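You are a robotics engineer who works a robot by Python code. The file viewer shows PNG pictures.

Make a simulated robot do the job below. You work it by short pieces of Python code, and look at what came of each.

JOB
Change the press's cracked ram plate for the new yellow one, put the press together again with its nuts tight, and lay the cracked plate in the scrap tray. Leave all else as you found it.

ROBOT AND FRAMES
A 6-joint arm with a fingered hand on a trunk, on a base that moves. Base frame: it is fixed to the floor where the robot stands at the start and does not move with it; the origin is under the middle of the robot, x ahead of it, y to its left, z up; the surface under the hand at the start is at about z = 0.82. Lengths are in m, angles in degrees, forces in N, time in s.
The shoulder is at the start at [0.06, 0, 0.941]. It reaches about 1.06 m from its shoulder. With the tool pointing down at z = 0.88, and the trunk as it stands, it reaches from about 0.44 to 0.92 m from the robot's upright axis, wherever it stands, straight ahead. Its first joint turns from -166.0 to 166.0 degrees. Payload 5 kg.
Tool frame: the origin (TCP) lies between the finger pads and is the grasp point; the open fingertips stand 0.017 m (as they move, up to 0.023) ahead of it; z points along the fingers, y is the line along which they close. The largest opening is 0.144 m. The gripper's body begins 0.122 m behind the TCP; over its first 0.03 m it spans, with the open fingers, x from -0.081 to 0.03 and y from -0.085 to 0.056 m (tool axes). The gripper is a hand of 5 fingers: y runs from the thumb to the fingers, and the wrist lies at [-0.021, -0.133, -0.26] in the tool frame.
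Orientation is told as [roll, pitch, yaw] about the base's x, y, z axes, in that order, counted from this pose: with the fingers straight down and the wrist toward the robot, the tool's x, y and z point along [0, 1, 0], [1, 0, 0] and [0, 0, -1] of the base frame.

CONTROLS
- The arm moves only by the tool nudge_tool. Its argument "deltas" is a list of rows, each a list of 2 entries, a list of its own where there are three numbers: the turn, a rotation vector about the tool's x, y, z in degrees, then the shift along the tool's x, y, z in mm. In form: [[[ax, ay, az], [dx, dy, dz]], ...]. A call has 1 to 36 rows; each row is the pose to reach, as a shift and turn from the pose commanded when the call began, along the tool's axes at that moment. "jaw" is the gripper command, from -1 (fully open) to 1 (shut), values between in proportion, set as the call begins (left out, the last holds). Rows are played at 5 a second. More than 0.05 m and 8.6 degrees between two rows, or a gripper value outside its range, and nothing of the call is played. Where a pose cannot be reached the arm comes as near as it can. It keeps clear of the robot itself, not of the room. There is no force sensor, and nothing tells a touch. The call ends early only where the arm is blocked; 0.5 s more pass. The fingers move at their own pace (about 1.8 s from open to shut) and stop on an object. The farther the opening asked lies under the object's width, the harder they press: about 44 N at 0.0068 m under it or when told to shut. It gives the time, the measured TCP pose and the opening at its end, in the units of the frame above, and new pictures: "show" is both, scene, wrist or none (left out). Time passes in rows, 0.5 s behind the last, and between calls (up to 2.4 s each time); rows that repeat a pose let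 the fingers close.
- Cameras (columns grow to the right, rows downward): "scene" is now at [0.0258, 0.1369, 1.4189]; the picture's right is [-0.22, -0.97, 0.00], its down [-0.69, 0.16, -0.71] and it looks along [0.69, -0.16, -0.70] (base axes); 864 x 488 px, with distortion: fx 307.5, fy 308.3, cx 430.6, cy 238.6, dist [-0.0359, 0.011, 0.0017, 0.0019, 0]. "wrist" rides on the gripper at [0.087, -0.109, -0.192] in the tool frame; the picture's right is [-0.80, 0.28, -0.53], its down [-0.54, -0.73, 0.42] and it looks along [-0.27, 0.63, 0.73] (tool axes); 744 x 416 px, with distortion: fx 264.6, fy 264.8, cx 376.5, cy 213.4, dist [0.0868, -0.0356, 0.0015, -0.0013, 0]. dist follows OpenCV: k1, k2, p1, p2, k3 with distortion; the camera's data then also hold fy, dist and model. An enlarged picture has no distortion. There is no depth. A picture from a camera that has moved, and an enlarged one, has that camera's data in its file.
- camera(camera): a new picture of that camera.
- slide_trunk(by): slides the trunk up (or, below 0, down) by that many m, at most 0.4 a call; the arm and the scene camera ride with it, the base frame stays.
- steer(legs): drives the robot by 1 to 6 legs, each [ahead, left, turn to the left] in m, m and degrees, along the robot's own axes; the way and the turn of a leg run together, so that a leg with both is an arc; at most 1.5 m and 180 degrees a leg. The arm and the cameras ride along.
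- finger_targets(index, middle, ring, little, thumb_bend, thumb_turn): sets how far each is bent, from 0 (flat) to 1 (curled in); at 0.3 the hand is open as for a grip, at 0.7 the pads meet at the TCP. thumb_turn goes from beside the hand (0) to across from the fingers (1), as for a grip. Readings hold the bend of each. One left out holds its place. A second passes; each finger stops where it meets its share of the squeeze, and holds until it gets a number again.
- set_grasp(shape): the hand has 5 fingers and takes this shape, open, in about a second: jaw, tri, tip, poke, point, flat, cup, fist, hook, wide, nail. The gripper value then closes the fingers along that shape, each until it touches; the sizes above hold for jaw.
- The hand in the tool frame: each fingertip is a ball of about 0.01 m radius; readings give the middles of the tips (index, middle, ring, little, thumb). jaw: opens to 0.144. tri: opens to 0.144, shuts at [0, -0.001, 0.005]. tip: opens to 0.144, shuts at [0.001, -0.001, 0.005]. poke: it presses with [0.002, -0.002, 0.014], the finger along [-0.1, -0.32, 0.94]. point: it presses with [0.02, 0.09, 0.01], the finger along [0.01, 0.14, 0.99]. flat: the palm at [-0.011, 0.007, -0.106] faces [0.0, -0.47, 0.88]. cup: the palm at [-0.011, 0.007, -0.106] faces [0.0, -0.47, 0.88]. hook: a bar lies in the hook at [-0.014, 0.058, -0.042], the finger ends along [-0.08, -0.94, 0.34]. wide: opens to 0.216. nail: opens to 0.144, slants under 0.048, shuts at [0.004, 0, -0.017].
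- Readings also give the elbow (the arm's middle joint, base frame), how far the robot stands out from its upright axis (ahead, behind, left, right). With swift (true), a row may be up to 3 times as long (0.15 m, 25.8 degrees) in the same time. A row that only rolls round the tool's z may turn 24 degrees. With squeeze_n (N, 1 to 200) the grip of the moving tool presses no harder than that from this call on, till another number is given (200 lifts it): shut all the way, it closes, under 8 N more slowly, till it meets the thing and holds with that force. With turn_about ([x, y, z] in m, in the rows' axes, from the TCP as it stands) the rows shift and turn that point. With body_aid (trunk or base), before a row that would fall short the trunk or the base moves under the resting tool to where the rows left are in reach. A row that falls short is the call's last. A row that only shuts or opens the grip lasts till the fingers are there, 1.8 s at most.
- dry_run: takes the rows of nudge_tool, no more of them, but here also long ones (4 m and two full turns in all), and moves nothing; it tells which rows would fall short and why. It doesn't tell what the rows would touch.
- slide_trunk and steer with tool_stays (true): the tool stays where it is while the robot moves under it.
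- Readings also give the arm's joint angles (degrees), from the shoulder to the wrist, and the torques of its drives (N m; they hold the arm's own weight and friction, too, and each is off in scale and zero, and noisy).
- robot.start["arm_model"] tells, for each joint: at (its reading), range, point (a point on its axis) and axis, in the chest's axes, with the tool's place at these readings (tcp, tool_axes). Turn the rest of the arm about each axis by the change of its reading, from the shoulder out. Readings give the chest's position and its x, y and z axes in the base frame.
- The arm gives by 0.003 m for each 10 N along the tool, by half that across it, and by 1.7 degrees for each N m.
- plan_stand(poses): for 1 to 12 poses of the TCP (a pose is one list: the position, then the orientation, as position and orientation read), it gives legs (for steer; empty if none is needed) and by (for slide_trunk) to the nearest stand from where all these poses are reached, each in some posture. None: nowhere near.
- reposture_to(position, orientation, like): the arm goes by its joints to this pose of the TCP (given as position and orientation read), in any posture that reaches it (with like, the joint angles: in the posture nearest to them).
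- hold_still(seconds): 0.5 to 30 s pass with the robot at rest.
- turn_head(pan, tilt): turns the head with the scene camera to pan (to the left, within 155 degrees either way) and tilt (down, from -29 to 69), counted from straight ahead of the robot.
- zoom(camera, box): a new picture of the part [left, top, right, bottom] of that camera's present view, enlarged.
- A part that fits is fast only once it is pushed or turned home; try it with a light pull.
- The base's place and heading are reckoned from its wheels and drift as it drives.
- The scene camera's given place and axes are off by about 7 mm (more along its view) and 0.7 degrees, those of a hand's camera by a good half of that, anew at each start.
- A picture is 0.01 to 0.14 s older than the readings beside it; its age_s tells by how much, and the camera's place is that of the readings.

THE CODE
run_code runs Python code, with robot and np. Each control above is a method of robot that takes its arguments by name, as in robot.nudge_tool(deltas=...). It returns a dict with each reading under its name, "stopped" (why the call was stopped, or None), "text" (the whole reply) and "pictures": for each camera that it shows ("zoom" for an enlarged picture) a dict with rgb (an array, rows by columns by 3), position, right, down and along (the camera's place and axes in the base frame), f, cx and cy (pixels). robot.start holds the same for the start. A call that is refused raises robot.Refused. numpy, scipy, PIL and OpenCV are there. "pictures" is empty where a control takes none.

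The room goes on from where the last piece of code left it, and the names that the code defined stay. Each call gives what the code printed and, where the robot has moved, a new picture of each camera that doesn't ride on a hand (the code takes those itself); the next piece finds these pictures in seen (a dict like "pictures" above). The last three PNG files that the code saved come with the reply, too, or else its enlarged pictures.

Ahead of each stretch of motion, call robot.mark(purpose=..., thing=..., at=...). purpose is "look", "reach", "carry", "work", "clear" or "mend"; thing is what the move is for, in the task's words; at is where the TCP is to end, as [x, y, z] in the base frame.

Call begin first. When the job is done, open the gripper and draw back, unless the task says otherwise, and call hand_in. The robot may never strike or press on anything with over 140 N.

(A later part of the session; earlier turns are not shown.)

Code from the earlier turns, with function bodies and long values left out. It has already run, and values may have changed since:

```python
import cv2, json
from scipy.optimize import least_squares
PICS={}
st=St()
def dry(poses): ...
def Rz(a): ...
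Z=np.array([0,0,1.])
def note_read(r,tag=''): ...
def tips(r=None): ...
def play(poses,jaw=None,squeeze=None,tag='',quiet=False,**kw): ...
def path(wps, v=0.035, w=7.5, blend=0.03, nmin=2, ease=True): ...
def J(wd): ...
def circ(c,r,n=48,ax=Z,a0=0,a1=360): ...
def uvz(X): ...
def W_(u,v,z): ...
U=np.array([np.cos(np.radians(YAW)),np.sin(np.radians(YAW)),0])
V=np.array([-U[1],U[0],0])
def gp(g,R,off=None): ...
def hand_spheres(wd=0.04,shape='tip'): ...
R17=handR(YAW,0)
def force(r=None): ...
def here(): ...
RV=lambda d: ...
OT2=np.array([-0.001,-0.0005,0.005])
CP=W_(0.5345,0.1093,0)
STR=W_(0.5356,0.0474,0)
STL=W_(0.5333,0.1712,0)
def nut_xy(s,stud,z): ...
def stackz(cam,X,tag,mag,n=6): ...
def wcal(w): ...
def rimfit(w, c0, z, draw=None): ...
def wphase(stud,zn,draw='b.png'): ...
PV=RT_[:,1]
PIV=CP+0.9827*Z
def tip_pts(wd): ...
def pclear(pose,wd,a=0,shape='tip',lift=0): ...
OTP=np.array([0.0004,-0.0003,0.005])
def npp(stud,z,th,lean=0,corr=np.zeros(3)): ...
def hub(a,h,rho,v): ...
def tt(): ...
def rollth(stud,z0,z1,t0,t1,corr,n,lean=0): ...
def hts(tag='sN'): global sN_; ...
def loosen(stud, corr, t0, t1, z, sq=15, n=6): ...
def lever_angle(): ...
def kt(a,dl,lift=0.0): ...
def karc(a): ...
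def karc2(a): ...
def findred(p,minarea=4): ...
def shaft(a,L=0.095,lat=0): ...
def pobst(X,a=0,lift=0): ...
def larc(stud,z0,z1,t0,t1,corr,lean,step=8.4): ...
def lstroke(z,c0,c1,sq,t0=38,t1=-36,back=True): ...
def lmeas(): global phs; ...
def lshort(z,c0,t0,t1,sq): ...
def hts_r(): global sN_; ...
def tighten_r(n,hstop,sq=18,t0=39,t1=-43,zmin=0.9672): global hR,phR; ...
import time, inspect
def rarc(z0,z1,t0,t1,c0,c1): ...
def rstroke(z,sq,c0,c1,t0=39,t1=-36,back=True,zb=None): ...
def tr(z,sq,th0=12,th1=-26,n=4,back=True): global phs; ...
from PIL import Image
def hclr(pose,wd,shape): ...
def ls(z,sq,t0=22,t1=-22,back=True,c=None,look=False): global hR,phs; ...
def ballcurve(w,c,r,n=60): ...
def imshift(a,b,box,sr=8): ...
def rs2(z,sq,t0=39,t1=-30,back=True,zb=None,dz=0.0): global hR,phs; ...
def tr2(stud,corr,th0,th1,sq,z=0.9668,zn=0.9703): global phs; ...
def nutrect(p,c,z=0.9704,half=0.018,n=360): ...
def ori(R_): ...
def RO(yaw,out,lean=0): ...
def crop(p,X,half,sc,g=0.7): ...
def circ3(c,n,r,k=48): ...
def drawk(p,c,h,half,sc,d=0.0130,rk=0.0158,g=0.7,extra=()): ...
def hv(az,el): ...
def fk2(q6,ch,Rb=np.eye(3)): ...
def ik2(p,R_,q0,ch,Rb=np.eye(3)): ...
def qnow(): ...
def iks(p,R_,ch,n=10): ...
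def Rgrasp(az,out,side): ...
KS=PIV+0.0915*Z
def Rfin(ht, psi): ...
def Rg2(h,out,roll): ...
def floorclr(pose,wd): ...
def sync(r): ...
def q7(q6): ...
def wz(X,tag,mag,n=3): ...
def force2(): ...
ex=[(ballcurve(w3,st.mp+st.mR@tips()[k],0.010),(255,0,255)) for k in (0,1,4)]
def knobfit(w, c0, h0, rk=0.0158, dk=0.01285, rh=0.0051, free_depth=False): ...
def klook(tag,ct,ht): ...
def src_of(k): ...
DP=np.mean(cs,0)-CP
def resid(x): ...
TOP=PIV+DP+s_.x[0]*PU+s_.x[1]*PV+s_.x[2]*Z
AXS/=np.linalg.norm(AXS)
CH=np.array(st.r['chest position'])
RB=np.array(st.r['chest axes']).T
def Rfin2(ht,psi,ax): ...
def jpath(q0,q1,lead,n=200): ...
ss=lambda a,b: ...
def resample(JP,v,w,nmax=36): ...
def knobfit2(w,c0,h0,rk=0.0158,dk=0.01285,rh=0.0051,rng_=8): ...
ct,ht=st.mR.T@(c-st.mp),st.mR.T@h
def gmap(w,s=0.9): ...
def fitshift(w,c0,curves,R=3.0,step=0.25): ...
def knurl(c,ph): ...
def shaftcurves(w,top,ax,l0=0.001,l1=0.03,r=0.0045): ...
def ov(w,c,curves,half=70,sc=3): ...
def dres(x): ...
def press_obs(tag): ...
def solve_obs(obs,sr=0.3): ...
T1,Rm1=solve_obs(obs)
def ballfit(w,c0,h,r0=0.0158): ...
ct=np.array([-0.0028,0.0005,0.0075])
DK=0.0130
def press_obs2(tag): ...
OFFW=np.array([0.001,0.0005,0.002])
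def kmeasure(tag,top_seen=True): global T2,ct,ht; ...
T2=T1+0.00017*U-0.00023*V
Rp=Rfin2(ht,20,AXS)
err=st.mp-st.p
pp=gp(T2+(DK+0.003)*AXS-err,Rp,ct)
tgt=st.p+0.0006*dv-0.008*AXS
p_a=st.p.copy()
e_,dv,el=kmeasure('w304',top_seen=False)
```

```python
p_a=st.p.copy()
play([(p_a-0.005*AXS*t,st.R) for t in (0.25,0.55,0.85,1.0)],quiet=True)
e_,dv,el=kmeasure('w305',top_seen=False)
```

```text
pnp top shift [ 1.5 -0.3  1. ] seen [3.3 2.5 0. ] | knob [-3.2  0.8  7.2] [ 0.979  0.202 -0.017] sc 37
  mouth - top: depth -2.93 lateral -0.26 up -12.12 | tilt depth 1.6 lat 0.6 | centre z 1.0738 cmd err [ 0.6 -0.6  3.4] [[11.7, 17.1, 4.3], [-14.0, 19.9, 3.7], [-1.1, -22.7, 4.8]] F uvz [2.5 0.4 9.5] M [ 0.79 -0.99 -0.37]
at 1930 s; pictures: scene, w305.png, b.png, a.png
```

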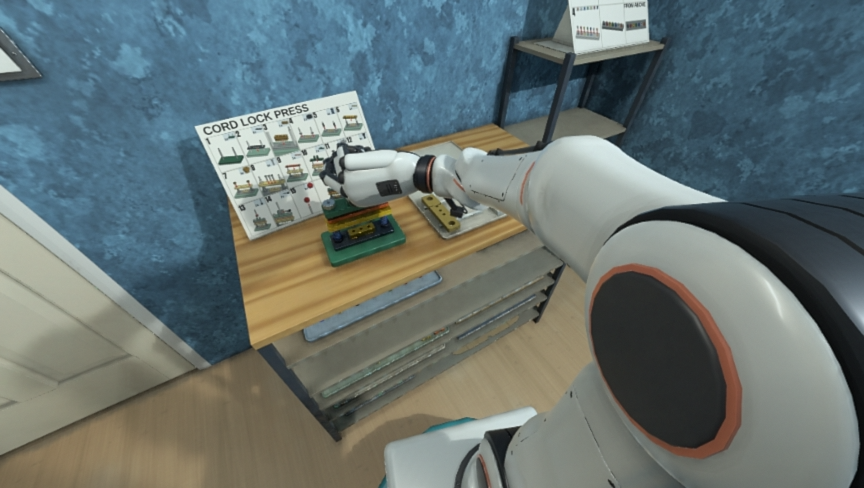

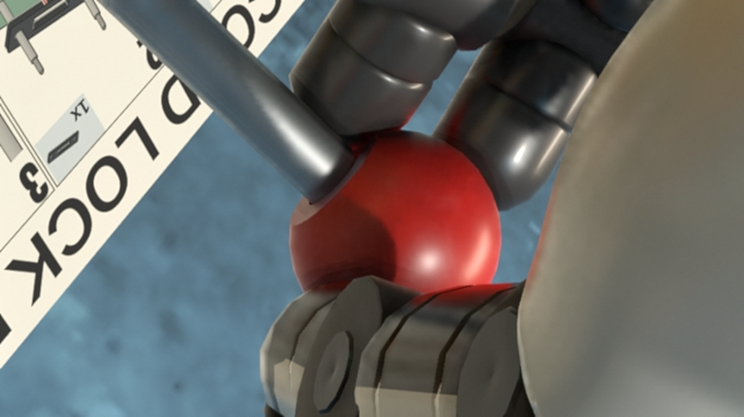

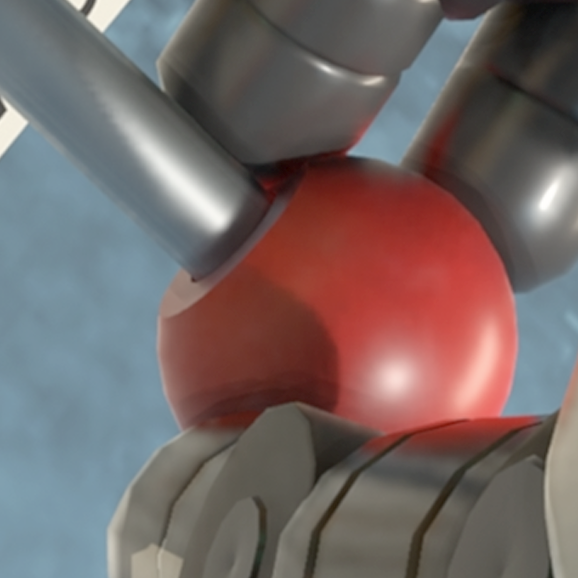

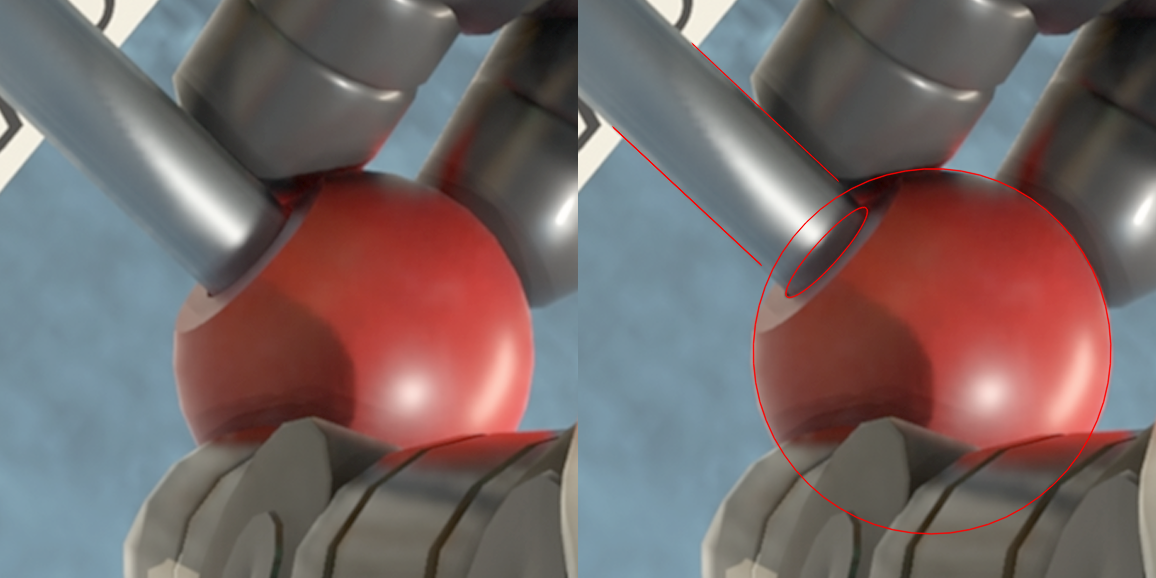

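```python
p_a=st.p.copy()
play([(p_a-0.0035*AXS*t,st.R) for t in (0.0,0.4,0.8,1.0)],jaw=1,squeeze=17,quiet=True)
e_,dv,el=kmeasure('w306',top_seen=False)
```

```text
pnp top shift [2.1 0.  1.6] seen [3. 3. 0.] | knob [-5.4  0.   6.7] [ 0.977  0.213 -0.025] sc 38
  mouth - top: depth -3.93 lateral -0.17 up -12.18 | tilt depth 1.4 lat 0.3 | centre z 1.0737 cmd err [ 0.5 -0.1  5.1] [[12.3, 16.7, 4.8], [-12.8, 20.4, 4.3], [-1.7, -23.2, 4.1]] F uvz [ 0.3  0.4 19.2] M [ 0.79 -0.8  -0.45]
at 1931 s; pictures: scene, w306.png, b.png, a.png
```

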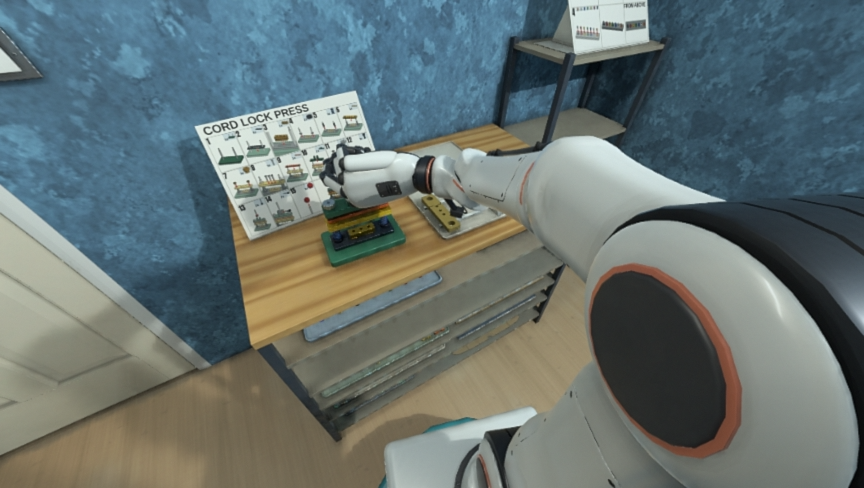

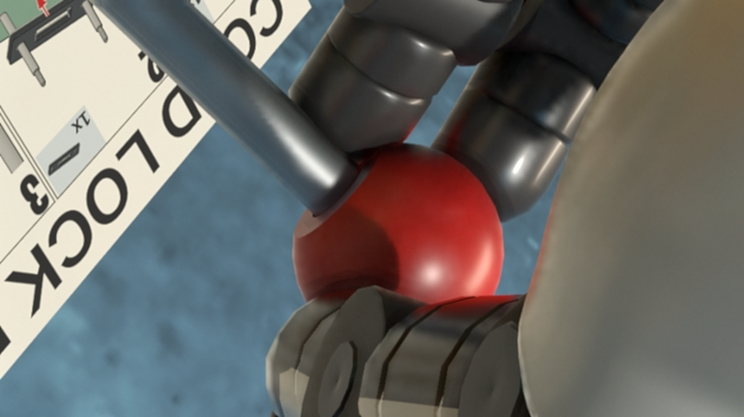

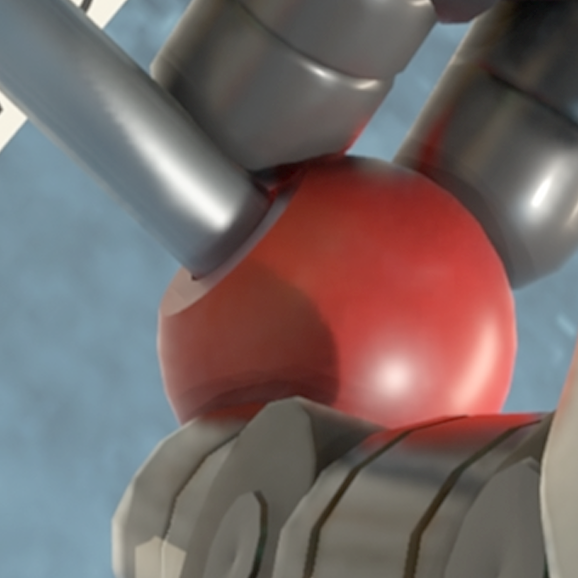

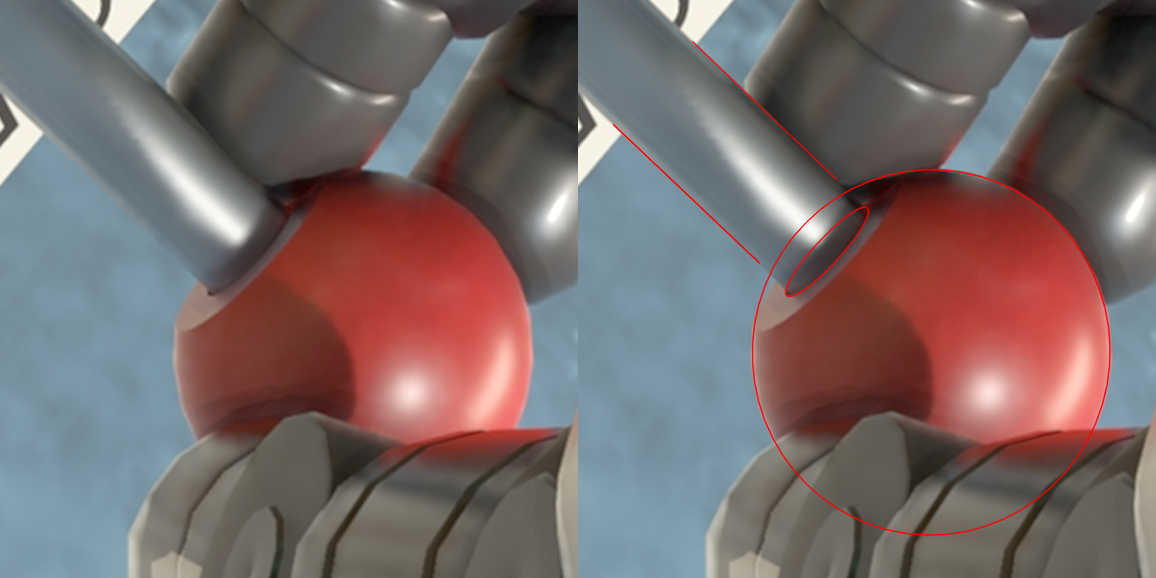

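```python
p_a=st.p.copy()
play([(p_a+0.0072*AXS*t,st.R) for t in (0.35,0.7,0.9,1.0)],jaw=1,squeeze=12,quiet=True)
e_,dv,el=kmeasure('w307',top_seen=False)
```

```text
pnp top shift [1.5 0.1 1.7] seen [2.9 2.1 0. ] | knob [-3.6  0.8  7.1] [ 0.974  0.225 -0.015] sc 38
  mouth - top: depth -2.05 lateral -0.38 up -11.76 | tilt depth 1.2 lat -0.3 | centre z 1.0741 cmd err [ 1.2 -0.5  0.4] [[12.2, 16.9, 5.2], [-12.8, 20.4, 4.3], [0.5, -22.6, 4.1]] F uvz [ 5.5  0.4 -1. ] M [ 0.76 -1.23 -0.4 ]
at 1932 s; pictures: scene, w307.png, b.png, a.png
```

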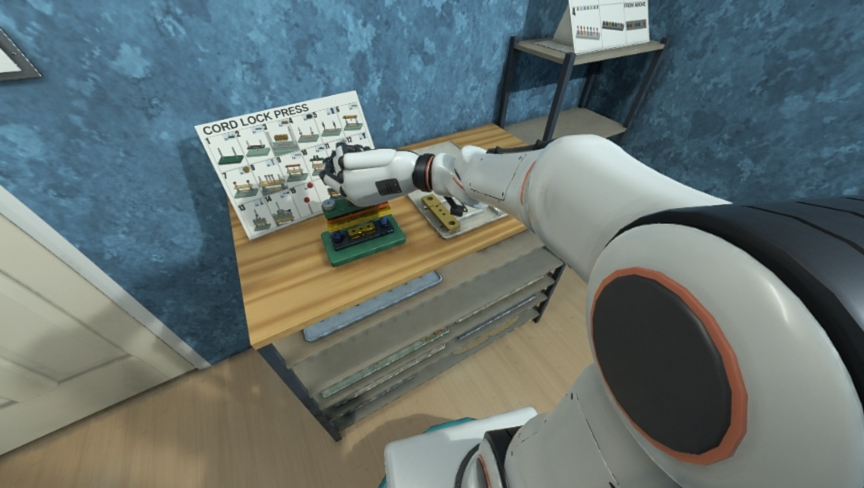

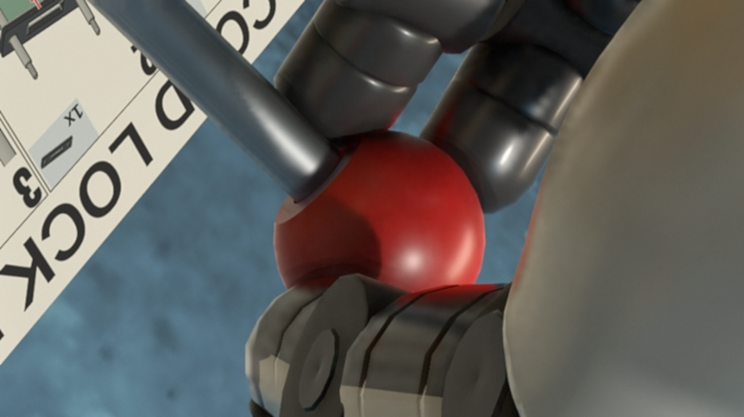

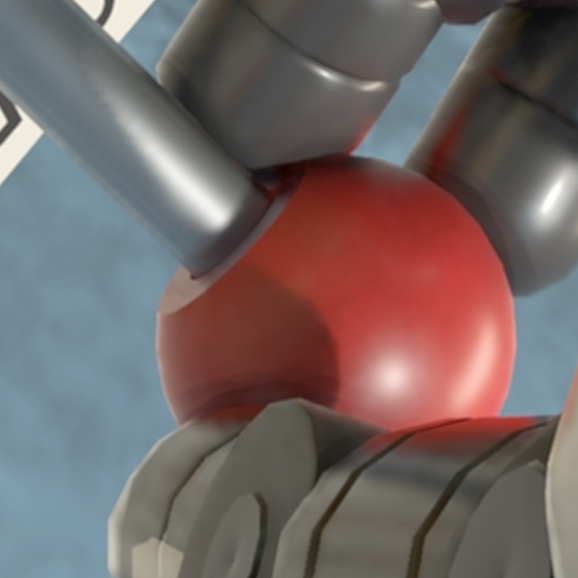

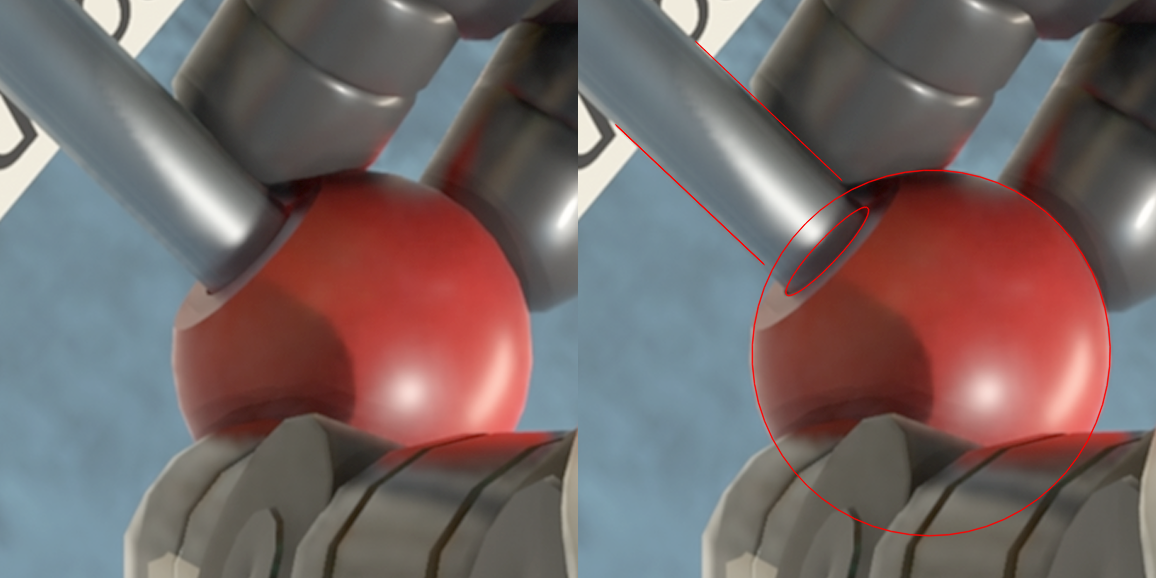

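```python
p_a=st.p.copy()
play([(p_a+0.0018*AXS*t,st.R) for t in (0.5,1.0,1.0)],quiet=True)
e_,dv,el=kmeasure('w308',top_seen=False)
```

```text
pnp top shift [ 1.8 -1.4 -0.6] seen [3.  1.5 0. ] | knob [-2.3  0.4  7.9] [ 0.973  0.232 -0.019] sc 37
  mouth - top: depth -2.76 lateral -0.65 up -10.54 | tilt depth 1.3 lat -0.7 | centre z 1.0753 cmd err [ 0.5 -2.7 -1.3] [[13.7, 17.3, 6.4], [-12.9, 21.2, 6.1], [0.5, -22.6, 4.1]] F uvz [ 3.6 -0.4 -4.9] M [ 0.69 -1.37 -0.68]
at 1933 s; pictures: scene, w308.png, b.png, a.png
```

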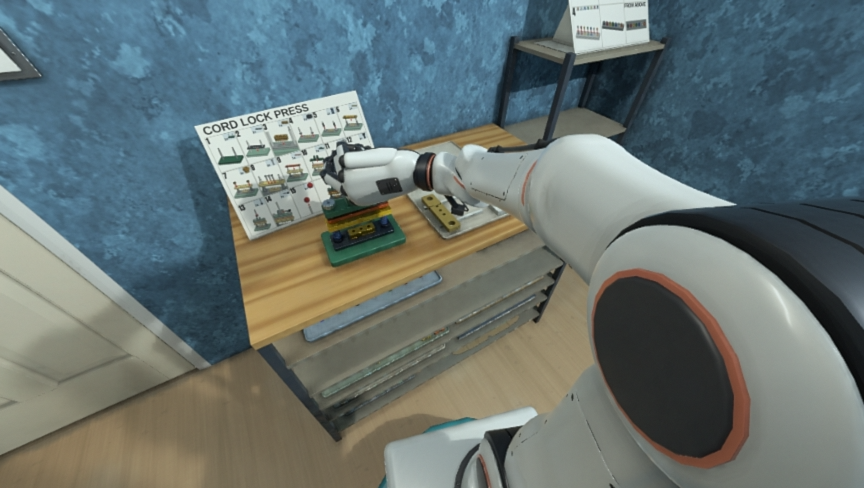

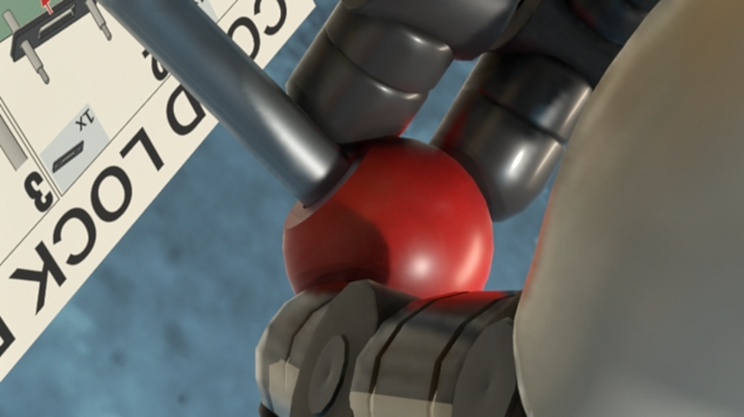

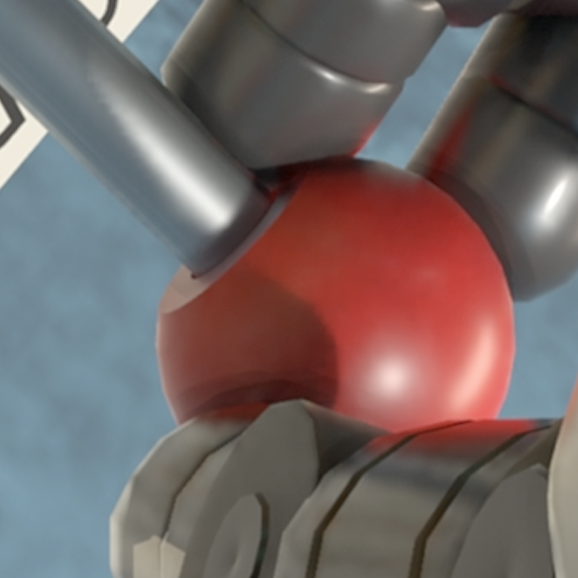

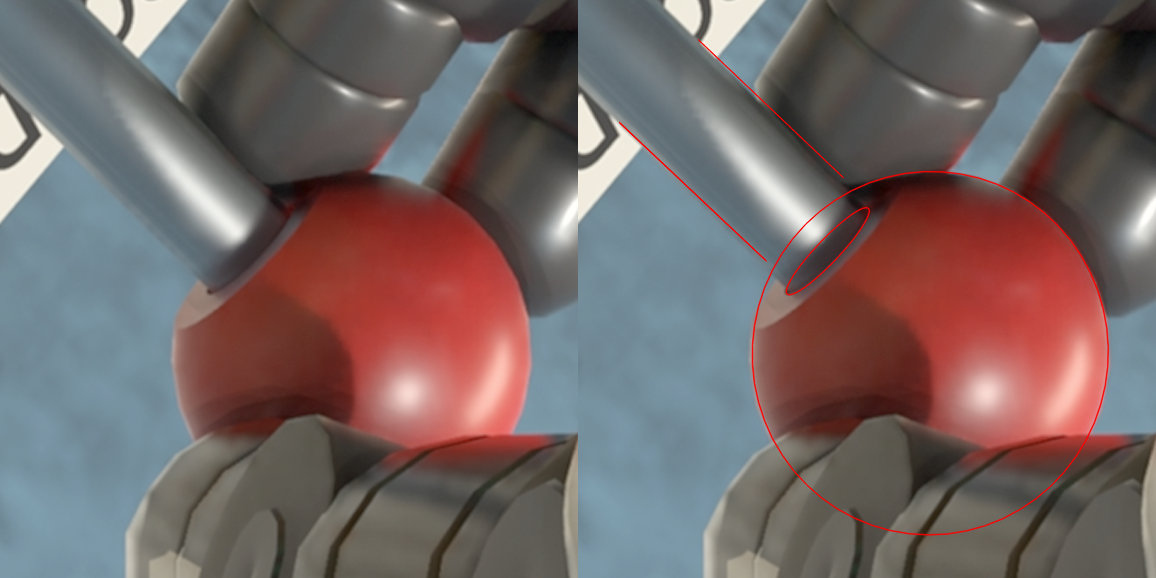

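```python
def hubpics(tag):
    X=PIV+DP+OFFW+0.008*Z; wH=wz(X,tag+'H',6,4); wM=wz(PIV+DP+OFFW+0.05*Z,tag+'M',2.4,4); return wH,wM
H1=hubpics('w308')
Image.fromarray(np.vstack([(255*(x['rgb']/255.)**0.6).astype(np.uint8) for x in H1])).save('a.png')
wA_=wcal(PICS['wA']); print(wA_['f'])
```

```text
804.9
at 1933 s; pictures: w308H.png, w308M.png, a.png
```

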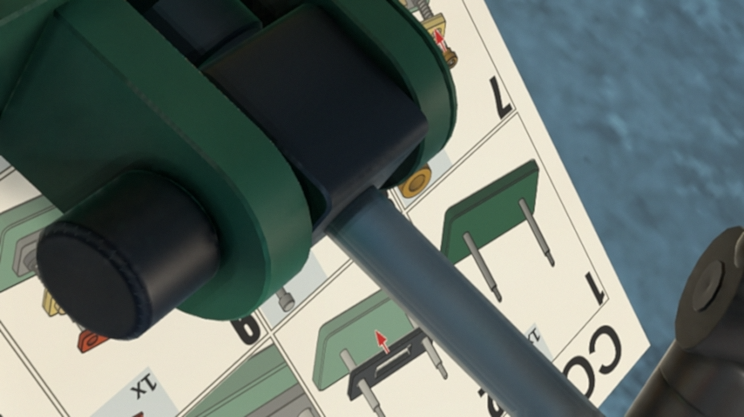

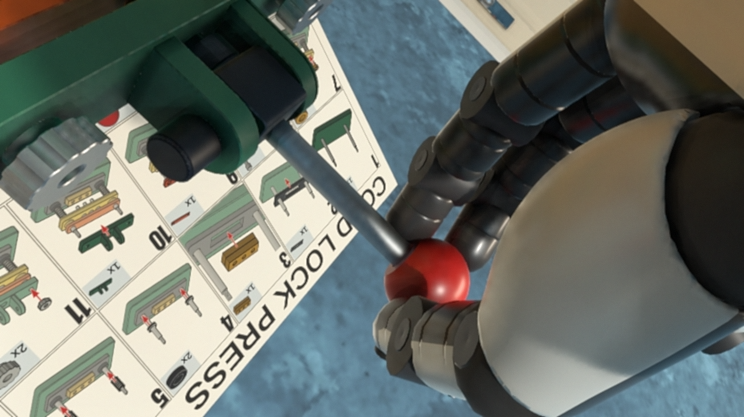

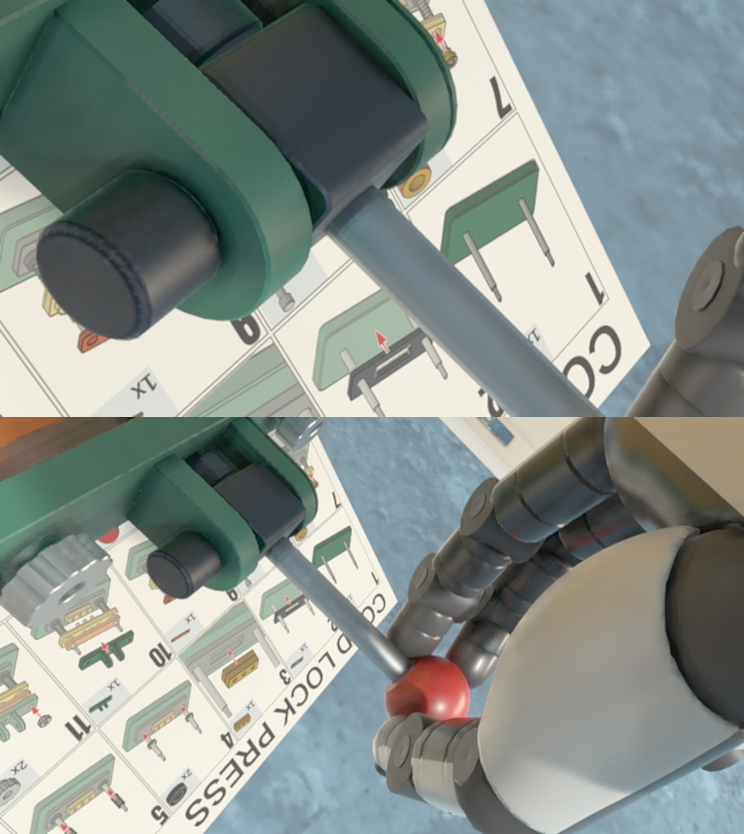

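```python
ims=[]
for k in ('w303','w306','w307','w308'):
    p=PICS[k+'L']; im=(255*(p['rgb']/255.)**0.5).astype(np.uint8)[:, :460].copy(); cv2.putText(im,k,(10,25),0,0.8,(255,255,0),2); ims.append(im)
Image.fromarray(np.vstack([np.hstack(ims[:2]),np.hstack(ims[2:])])).resize((1472,1334),Image.BICUBIC).save('a.png')
```

```text
at 1933 s; pictures: a.png
```

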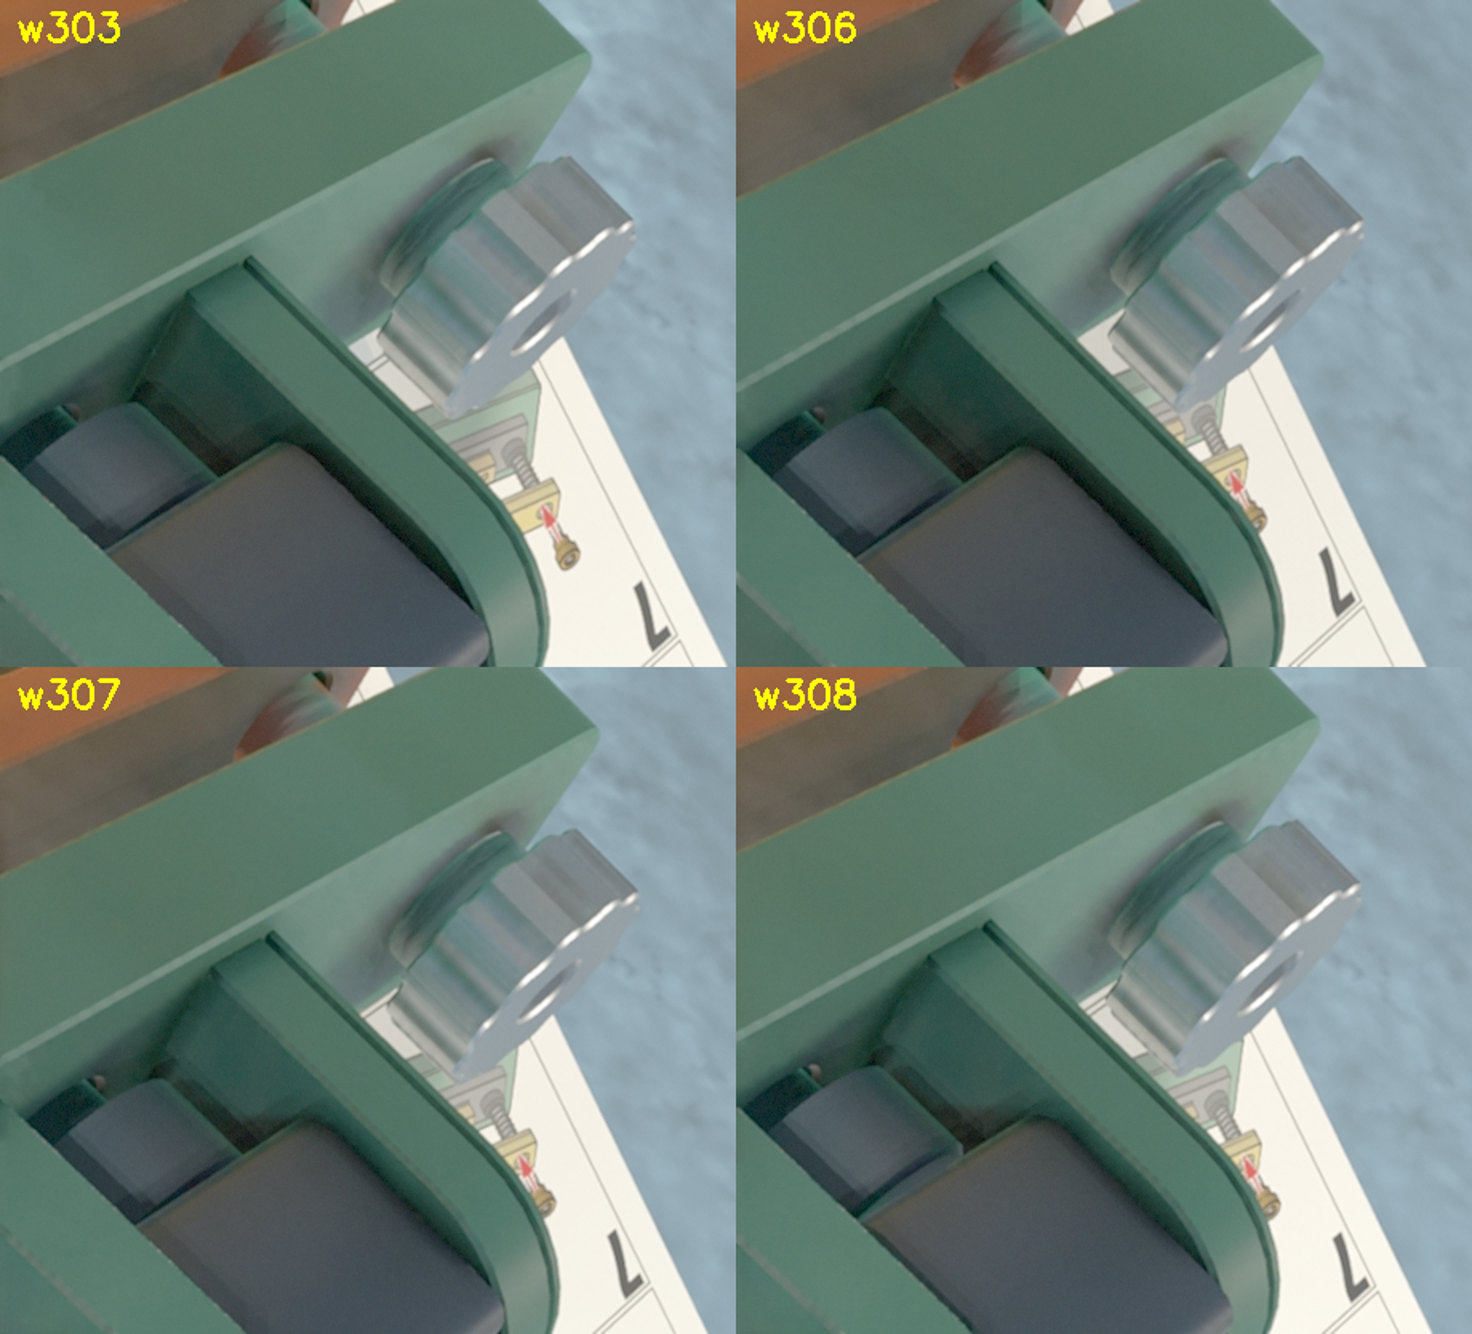

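```python
p_a=st.p.copy()
play([(p_a-0.0042*AXS*t,st.R) for t in (0.5,1.0)],quiet=True); print(force())
back=(st.p-0.085*st.R[:,2]+0.012*Z,st.R)
robot.mark(purpose='clear',thing='lever knob',at=[float(x) for x in back[0]])
play([here(),here(),here()]+path([(st.p-0.035*st.R[:,2]+0.002*Z,st.R),back],v=0.018,blend=0.012),jaw=J(0.060),quiet=True)
print(st.r['joint angles'],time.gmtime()[3:5])
w=wz(KS+DP,'w309',3,2)
sQ=stackz('scene',CP+0.99*Z,'sQ',4.0,2)
def cont(poses,q):
    out=[]
    for p_,R_ in poses:
        q,e=ik2(p_,R_,q,CH,RB); out.append((q,e))
    return out
CH=np.array(st.r['chest position']); RB=np.array(st.r['chest axes']).T
STLn=STL+DP; STRn=STR+DP
for nm,ps_ in (('Lnut',[npp(STLn,0.968,th,30) for th in (38,10,-10)]),('plate',[gp(W_(0.518,-0.125,0.837),Rz(90)@RV(-1.5)@R17,OT2)]),('plate0',[gp(W_(0.518,-0.125,0.837),Rz(-90)@RV(-1.5)@R17,OT2)])):
    for p_,R_ in ps_: print(nm,[q.round(0).astype(int).tolist() for q in iks(p_,R_,CH,8)])
```

```text
F uvz [ 2.7 -0.5  2.4] M [ 0.68 -1.22 -0.55]
[12.6, -19.9, 0.0, 137.1, -64.5, -80.1, -14.4] (19, 59)
Lnut [[-27, 0, 107, -22, 32, -33]]
Lnut [[-36, 7, 99, -59, 55, 10]]
Lnut [[-38, 16, 87, -69, 77, 20], [-38, 16, 87, 154, -77, -117]]
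plate [[14, 53, 46, -102, -127, 105], [14, 53, 46, -12, 127, -166]]
plate0 [[-8, 26, 89, -64, 77, 78], [-8, 26, 89, 159, -77, -59]]
at 1937 s; pictures: scene, w309.png, sQ.png
```

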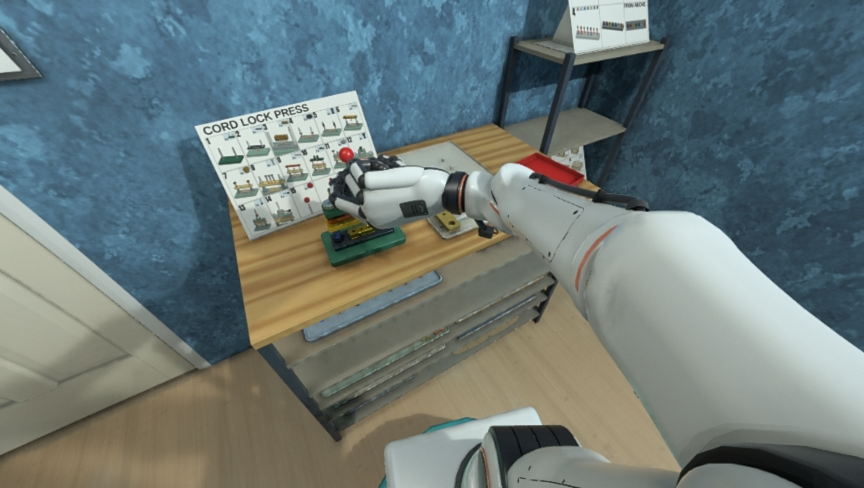

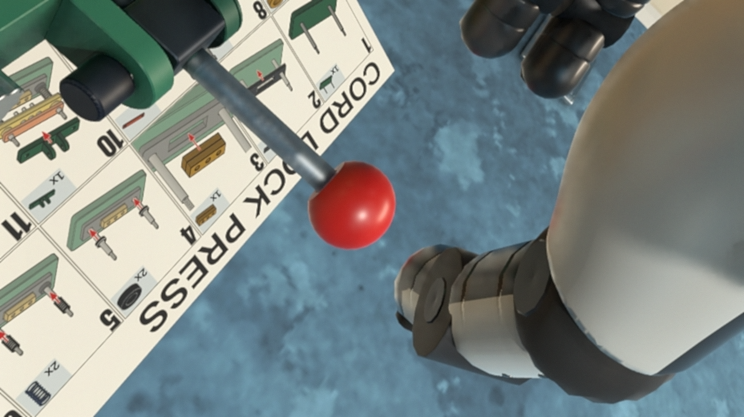

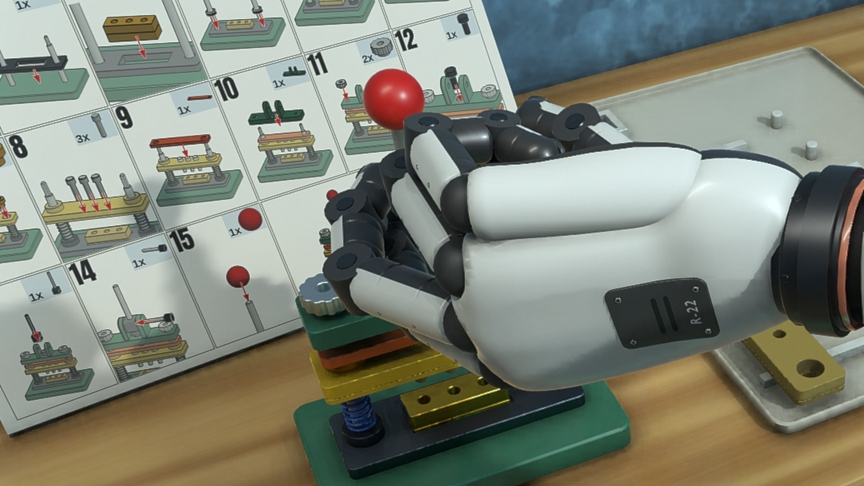

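```python
def allclr(p_,R_,wd=0.06,shape='tri'):
    S,r=hand_spheres(wd,shape); X=p_+S@R_.T-DP; o_=pobst(X,0,0); o_['knob']=np.linalg.norm(X-KS,axis=1)-0.016
    Xu=np.array([uvz(x) for x in X]); o_['card']=(0.683+(Xu[:,2]-0.82)*0.577-Xu[:,0])*0.866; o_['table']=Xu[:,2]-0.845
    k=min(o_,key=lambda k:(o_[k]-r).min()); return k,round(float((o_[k]-r).min())*1000)
q0=qnow()
for back_,upz,lf in ((0.0,0.10,0.0),(0.08,0.14,0.04),(0.12,0.20,0.06),(0.12,0.28,0.06),(0.16,0.2,0.1)):
    hp_=npp(STLn-back_*U+lf*V,0.968+upz,25,30); qh,e=ik2(hp_[0],hp_[1],np.array([-27,0,107,-30,35,-20.]),CH,RB)
    cl=[allclr(*fk2(q0+(qh-q0)*t,CH,RB)[:2]) for t in np.linspace(0,1,16)]
    print(back_,upz,lf,qh.round(0),round(e,4),[c[1] for c in cl],min(cl,key=lambda c:c[1]))
print([(th,allclr(*npp(STLn,0.972,th,30),wd=0.04,shape='tip'),pclear(npp(STL,0.968,th,30),0.04)) for th in (38,20,0,-15)])
for th in (38,20,0,-15):
    p_,R_=npp(STL,0.968,th,30); S,r=hand_spheres(0.04,'tip'); print(th,'knob',round(float((np.linalg.norm(p_+S@R_.T-KS,axis=1)-0.016-r).min())*1000))
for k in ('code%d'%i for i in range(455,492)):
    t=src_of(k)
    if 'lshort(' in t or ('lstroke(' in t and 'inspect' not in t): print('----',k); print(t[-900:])
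```

```text
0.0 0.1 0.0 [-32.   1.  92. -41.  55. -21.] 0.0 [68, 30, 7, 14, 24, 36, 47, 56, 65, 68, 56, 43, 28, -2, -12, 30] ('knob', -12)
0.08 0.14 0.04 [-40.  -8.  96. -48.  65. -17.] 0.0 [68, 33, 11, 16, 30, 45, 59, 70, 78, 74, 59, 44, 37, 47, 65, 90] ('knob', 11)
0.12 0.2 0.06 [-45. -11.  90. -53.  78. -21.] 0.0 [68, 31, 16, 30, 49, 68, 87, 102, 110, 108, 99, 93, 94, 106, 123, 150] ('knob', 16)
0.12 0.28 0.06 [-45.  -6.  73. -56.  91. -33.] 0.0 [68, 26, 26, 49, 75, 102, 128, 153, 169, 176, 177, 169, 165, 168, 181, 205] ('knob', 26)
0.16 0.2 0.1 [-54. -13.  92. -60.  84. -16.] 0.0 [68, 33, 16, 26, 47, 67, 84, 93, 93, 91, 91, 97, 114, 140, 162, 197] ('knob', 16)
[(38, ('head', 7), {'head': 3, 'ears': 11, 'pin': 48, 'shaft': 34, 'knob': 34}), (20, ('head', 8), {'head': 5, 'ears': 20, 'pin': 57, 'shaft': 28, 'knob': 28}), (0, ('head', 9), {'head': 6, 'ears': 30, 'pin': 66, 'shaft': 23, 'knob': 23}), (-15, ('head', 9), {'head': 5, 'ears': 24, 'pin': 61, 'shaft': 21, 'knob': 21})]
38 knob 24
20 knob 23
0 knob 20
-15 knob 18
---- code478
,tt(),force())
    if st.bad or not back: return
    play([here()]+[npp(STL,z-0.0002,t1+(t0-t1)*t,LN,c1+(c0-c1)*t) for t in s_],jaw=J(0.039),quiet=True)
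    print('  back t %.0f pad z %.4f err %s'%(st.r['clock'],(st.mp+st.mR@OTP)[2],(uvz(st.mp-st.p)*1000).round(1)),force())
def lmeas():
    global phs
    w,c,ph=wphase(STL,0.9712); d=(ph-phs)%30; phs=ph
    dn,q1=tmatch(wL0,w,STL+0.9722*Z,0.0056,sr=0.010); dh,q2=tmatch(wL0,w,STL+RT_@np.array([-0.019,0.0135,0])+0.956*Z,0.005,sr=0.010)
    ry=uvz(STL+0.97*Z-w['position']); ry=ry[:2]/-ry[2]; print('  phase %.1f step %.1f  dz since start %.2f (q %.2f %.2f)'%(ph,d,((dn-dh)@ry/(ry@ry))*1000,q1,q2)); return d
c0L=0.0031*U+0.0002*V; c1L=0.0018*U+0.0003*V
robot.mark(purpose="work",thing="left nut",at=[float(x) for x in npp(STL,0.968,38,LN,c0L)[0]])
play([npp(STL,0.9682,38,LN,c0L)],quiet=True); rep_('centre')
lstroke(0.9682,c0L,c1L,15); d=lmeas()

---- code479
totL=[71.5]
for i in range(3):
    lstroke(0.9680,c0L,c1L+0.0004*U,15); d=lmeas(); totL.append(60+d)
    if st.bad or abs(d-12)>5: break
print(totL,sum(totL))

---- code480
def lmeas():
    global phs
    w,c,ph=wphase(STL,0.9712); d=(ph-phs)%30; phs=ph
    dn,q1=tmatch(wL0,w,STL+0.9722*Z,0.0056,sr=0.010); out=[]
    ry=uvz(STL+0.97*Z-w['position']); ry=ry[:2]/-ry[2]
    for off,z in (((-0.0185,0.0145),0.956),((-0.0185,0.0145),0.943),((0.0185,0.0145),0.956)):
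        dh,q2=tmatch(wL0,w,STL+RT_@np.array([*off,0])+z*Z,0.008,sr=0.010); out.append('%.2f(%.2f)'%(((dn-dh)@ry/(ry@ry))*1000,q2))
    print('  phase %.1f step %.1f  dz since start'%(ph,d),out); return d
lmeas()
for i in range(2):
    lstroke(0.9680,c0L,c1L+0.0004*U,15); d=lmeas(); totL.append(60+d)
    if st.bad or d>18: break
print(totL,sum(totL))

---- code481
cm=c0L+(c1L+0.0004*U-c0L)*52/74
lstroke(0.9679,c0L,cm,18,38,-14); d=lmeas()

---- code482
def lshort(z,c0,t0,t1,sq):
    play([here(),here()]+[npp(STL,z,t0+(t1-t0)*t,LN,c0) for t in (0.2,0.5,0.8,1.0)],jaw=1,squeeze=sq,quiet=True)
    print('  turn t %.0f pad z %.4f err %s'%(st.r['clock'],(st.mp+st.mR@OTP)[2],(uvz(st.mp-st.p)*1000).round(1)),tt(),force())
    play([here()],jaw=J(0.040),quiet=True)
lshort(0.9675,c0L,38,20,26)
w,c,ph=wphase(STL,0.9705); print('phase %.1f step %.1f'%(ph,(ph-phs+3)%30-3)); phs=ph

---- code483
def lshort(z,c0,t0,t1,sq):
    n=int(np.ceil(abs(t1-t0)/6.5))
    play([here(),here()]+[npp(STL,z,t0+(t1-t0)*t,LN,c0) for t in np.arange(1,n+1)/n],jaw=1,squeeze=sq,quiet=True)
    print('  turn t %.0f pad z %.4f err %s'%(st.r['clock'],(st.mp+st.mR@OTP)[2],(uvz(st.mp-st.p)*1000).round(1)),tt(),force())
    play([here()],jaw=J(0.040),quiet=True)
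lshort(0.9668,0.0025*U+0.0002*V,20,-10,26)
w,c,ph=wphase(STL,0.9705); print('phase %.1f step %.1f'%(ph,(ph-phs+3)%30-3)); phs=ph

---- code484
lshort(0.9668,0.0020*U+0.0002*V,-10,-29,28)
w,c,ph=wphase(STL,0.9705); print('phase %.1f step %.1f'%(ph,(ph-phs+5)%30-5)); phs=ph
at 1937 s; pictures: none, as the robot has not moved
```

```python
p1=(st.p+0.11*Z+0.03*V,st.R); q1,e=ik2(p1[0],p1[1],qnow(),CH,RB); print(q1.round(0),e)
hp_=npp(STLn-0.10*U+0.06*V,0.968+0.17,25,30); qh,e=ik2(hp_[0],hp_[1],np.array([-40,-8,96,-48,65,-17.]),CH,RB)
cl=[allclr(*fk2(q1+(qh-q1)*t,CH,RB)[:2]) for t in np.linspace(0,1,16)]; print(qh.round(0),[c[1] for c in cl])
ps=path([p1],v=0.035); print([allclr(*p)[1] for p in ps],dry(ps)[:30])
if min(c[1] for c in cl)>45:
    robot.mark(purpose='reach',thing='left nut',at=[float(x) for x in npp(STLn,0.968,25,30)[0]])
    play(ps,quiet=True)
    sync(robot.reposture_to(position=[float(x) for x in hp_[0]],orientation=ori(hp_[1]),like=q7(qh)))
    note_read(robot.set_grasp(shape='tip'),'')
    sQ=stackz('scene',CP+0.99*Z,'sQ',4.5,3)
    for g in (STLn,STRn):
        c=nut_xy(sQ,g,0.9704); c,ph=rimfit(sQ,c,0.9704); print((uvz(c-g)*1000).round(1),'phase %.1f'%ph)
```

```text
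[  7. -27. 127. -73. -74.   3.] 2.7417954360185055e-14
[-44.  -9.  93. -51.  72. -18.] [120, 123, 135, 150, 164, 170, 169, 166, 158, 143, 125, 108, 96, 98, 108, 126]
[68, 71, 82, 99, 112, 120] every row is in reach
fingerti
None [0.348 0.343 1.143] [-44.0, -9.4, 0.0, 93.0, -51.3, 72.1, -18.2] [-0.158, 0.0823, -0.3] [-0.35, 0.24]
[-0.4 -0.1  0. ] phase 5.2
[-0.   0.2  0. ] phase 20.6
at 1946 s; pictures: scene, sQ.png
```

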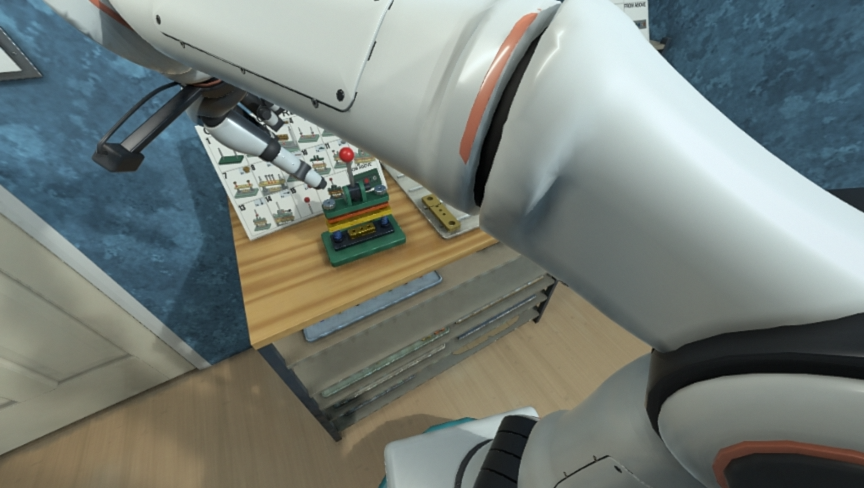

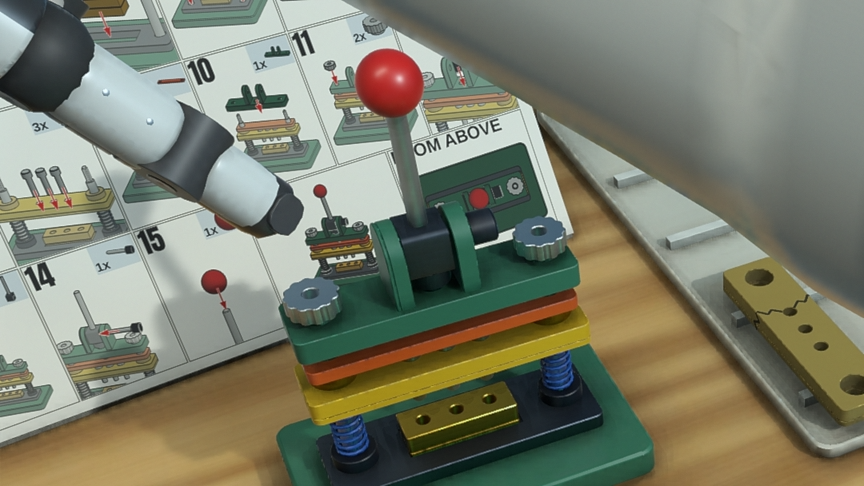

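```python
qA=npp(STLn,0.990,32,30)
ps=path([npp(STLn-0.01*U+0.025*V,1.03,30,30),qA],v=0.03,blend=0.02); print([allclr(*p,wd=0.06,shape='tip')[1] for p in ps],dry(ps+[npp(STLn,0.968,32,30),npp(STLn,0.968,0,30)])[:30])
play(ps,jaw=J(0.041),quiet=True)
pad=st.mp+st.mR@OTP; print('pad',pad[2],(uvz(pad-STLn)*1000)[:2].round(1),tt(),force())
w,c,phs=wphase(STLn,0.9704); print(phs,uvz(c-STLn)*1000)
sQ=stackz('scene',STLn+0.98*Z,'sQ',6,3)
# two-ray fix of the nut in the arm's own coordinates: the wrist ray and the knob for range
Image.fromarray(ov(sQ,STLn+0.98*Z,[ballcurve(sQ,st.mp+st.mR@tips()[k],0.010) for k in (0,4)]+[knurl(STLn+0.9704*Z,5.5)],half=150,sc=3)).save('a.png')
```

```text
[128, 117, 102, 90, 70, 52, 33, 19, 14] every row is in reach
fingerti
pad 0.9883623831487444 [0.2 2.8] tips [[1.7, 26.5, 4.6], [0.0, -27.8, 3.3]] F uvz [ 0.8  0.  -0.6] M [0.08 0.06 0.13]
5.777387829539658 [ 1.9231 -2.02    0.    ]
at 1948 s; pictures: scene, b.png, sQ.png, a.png
```

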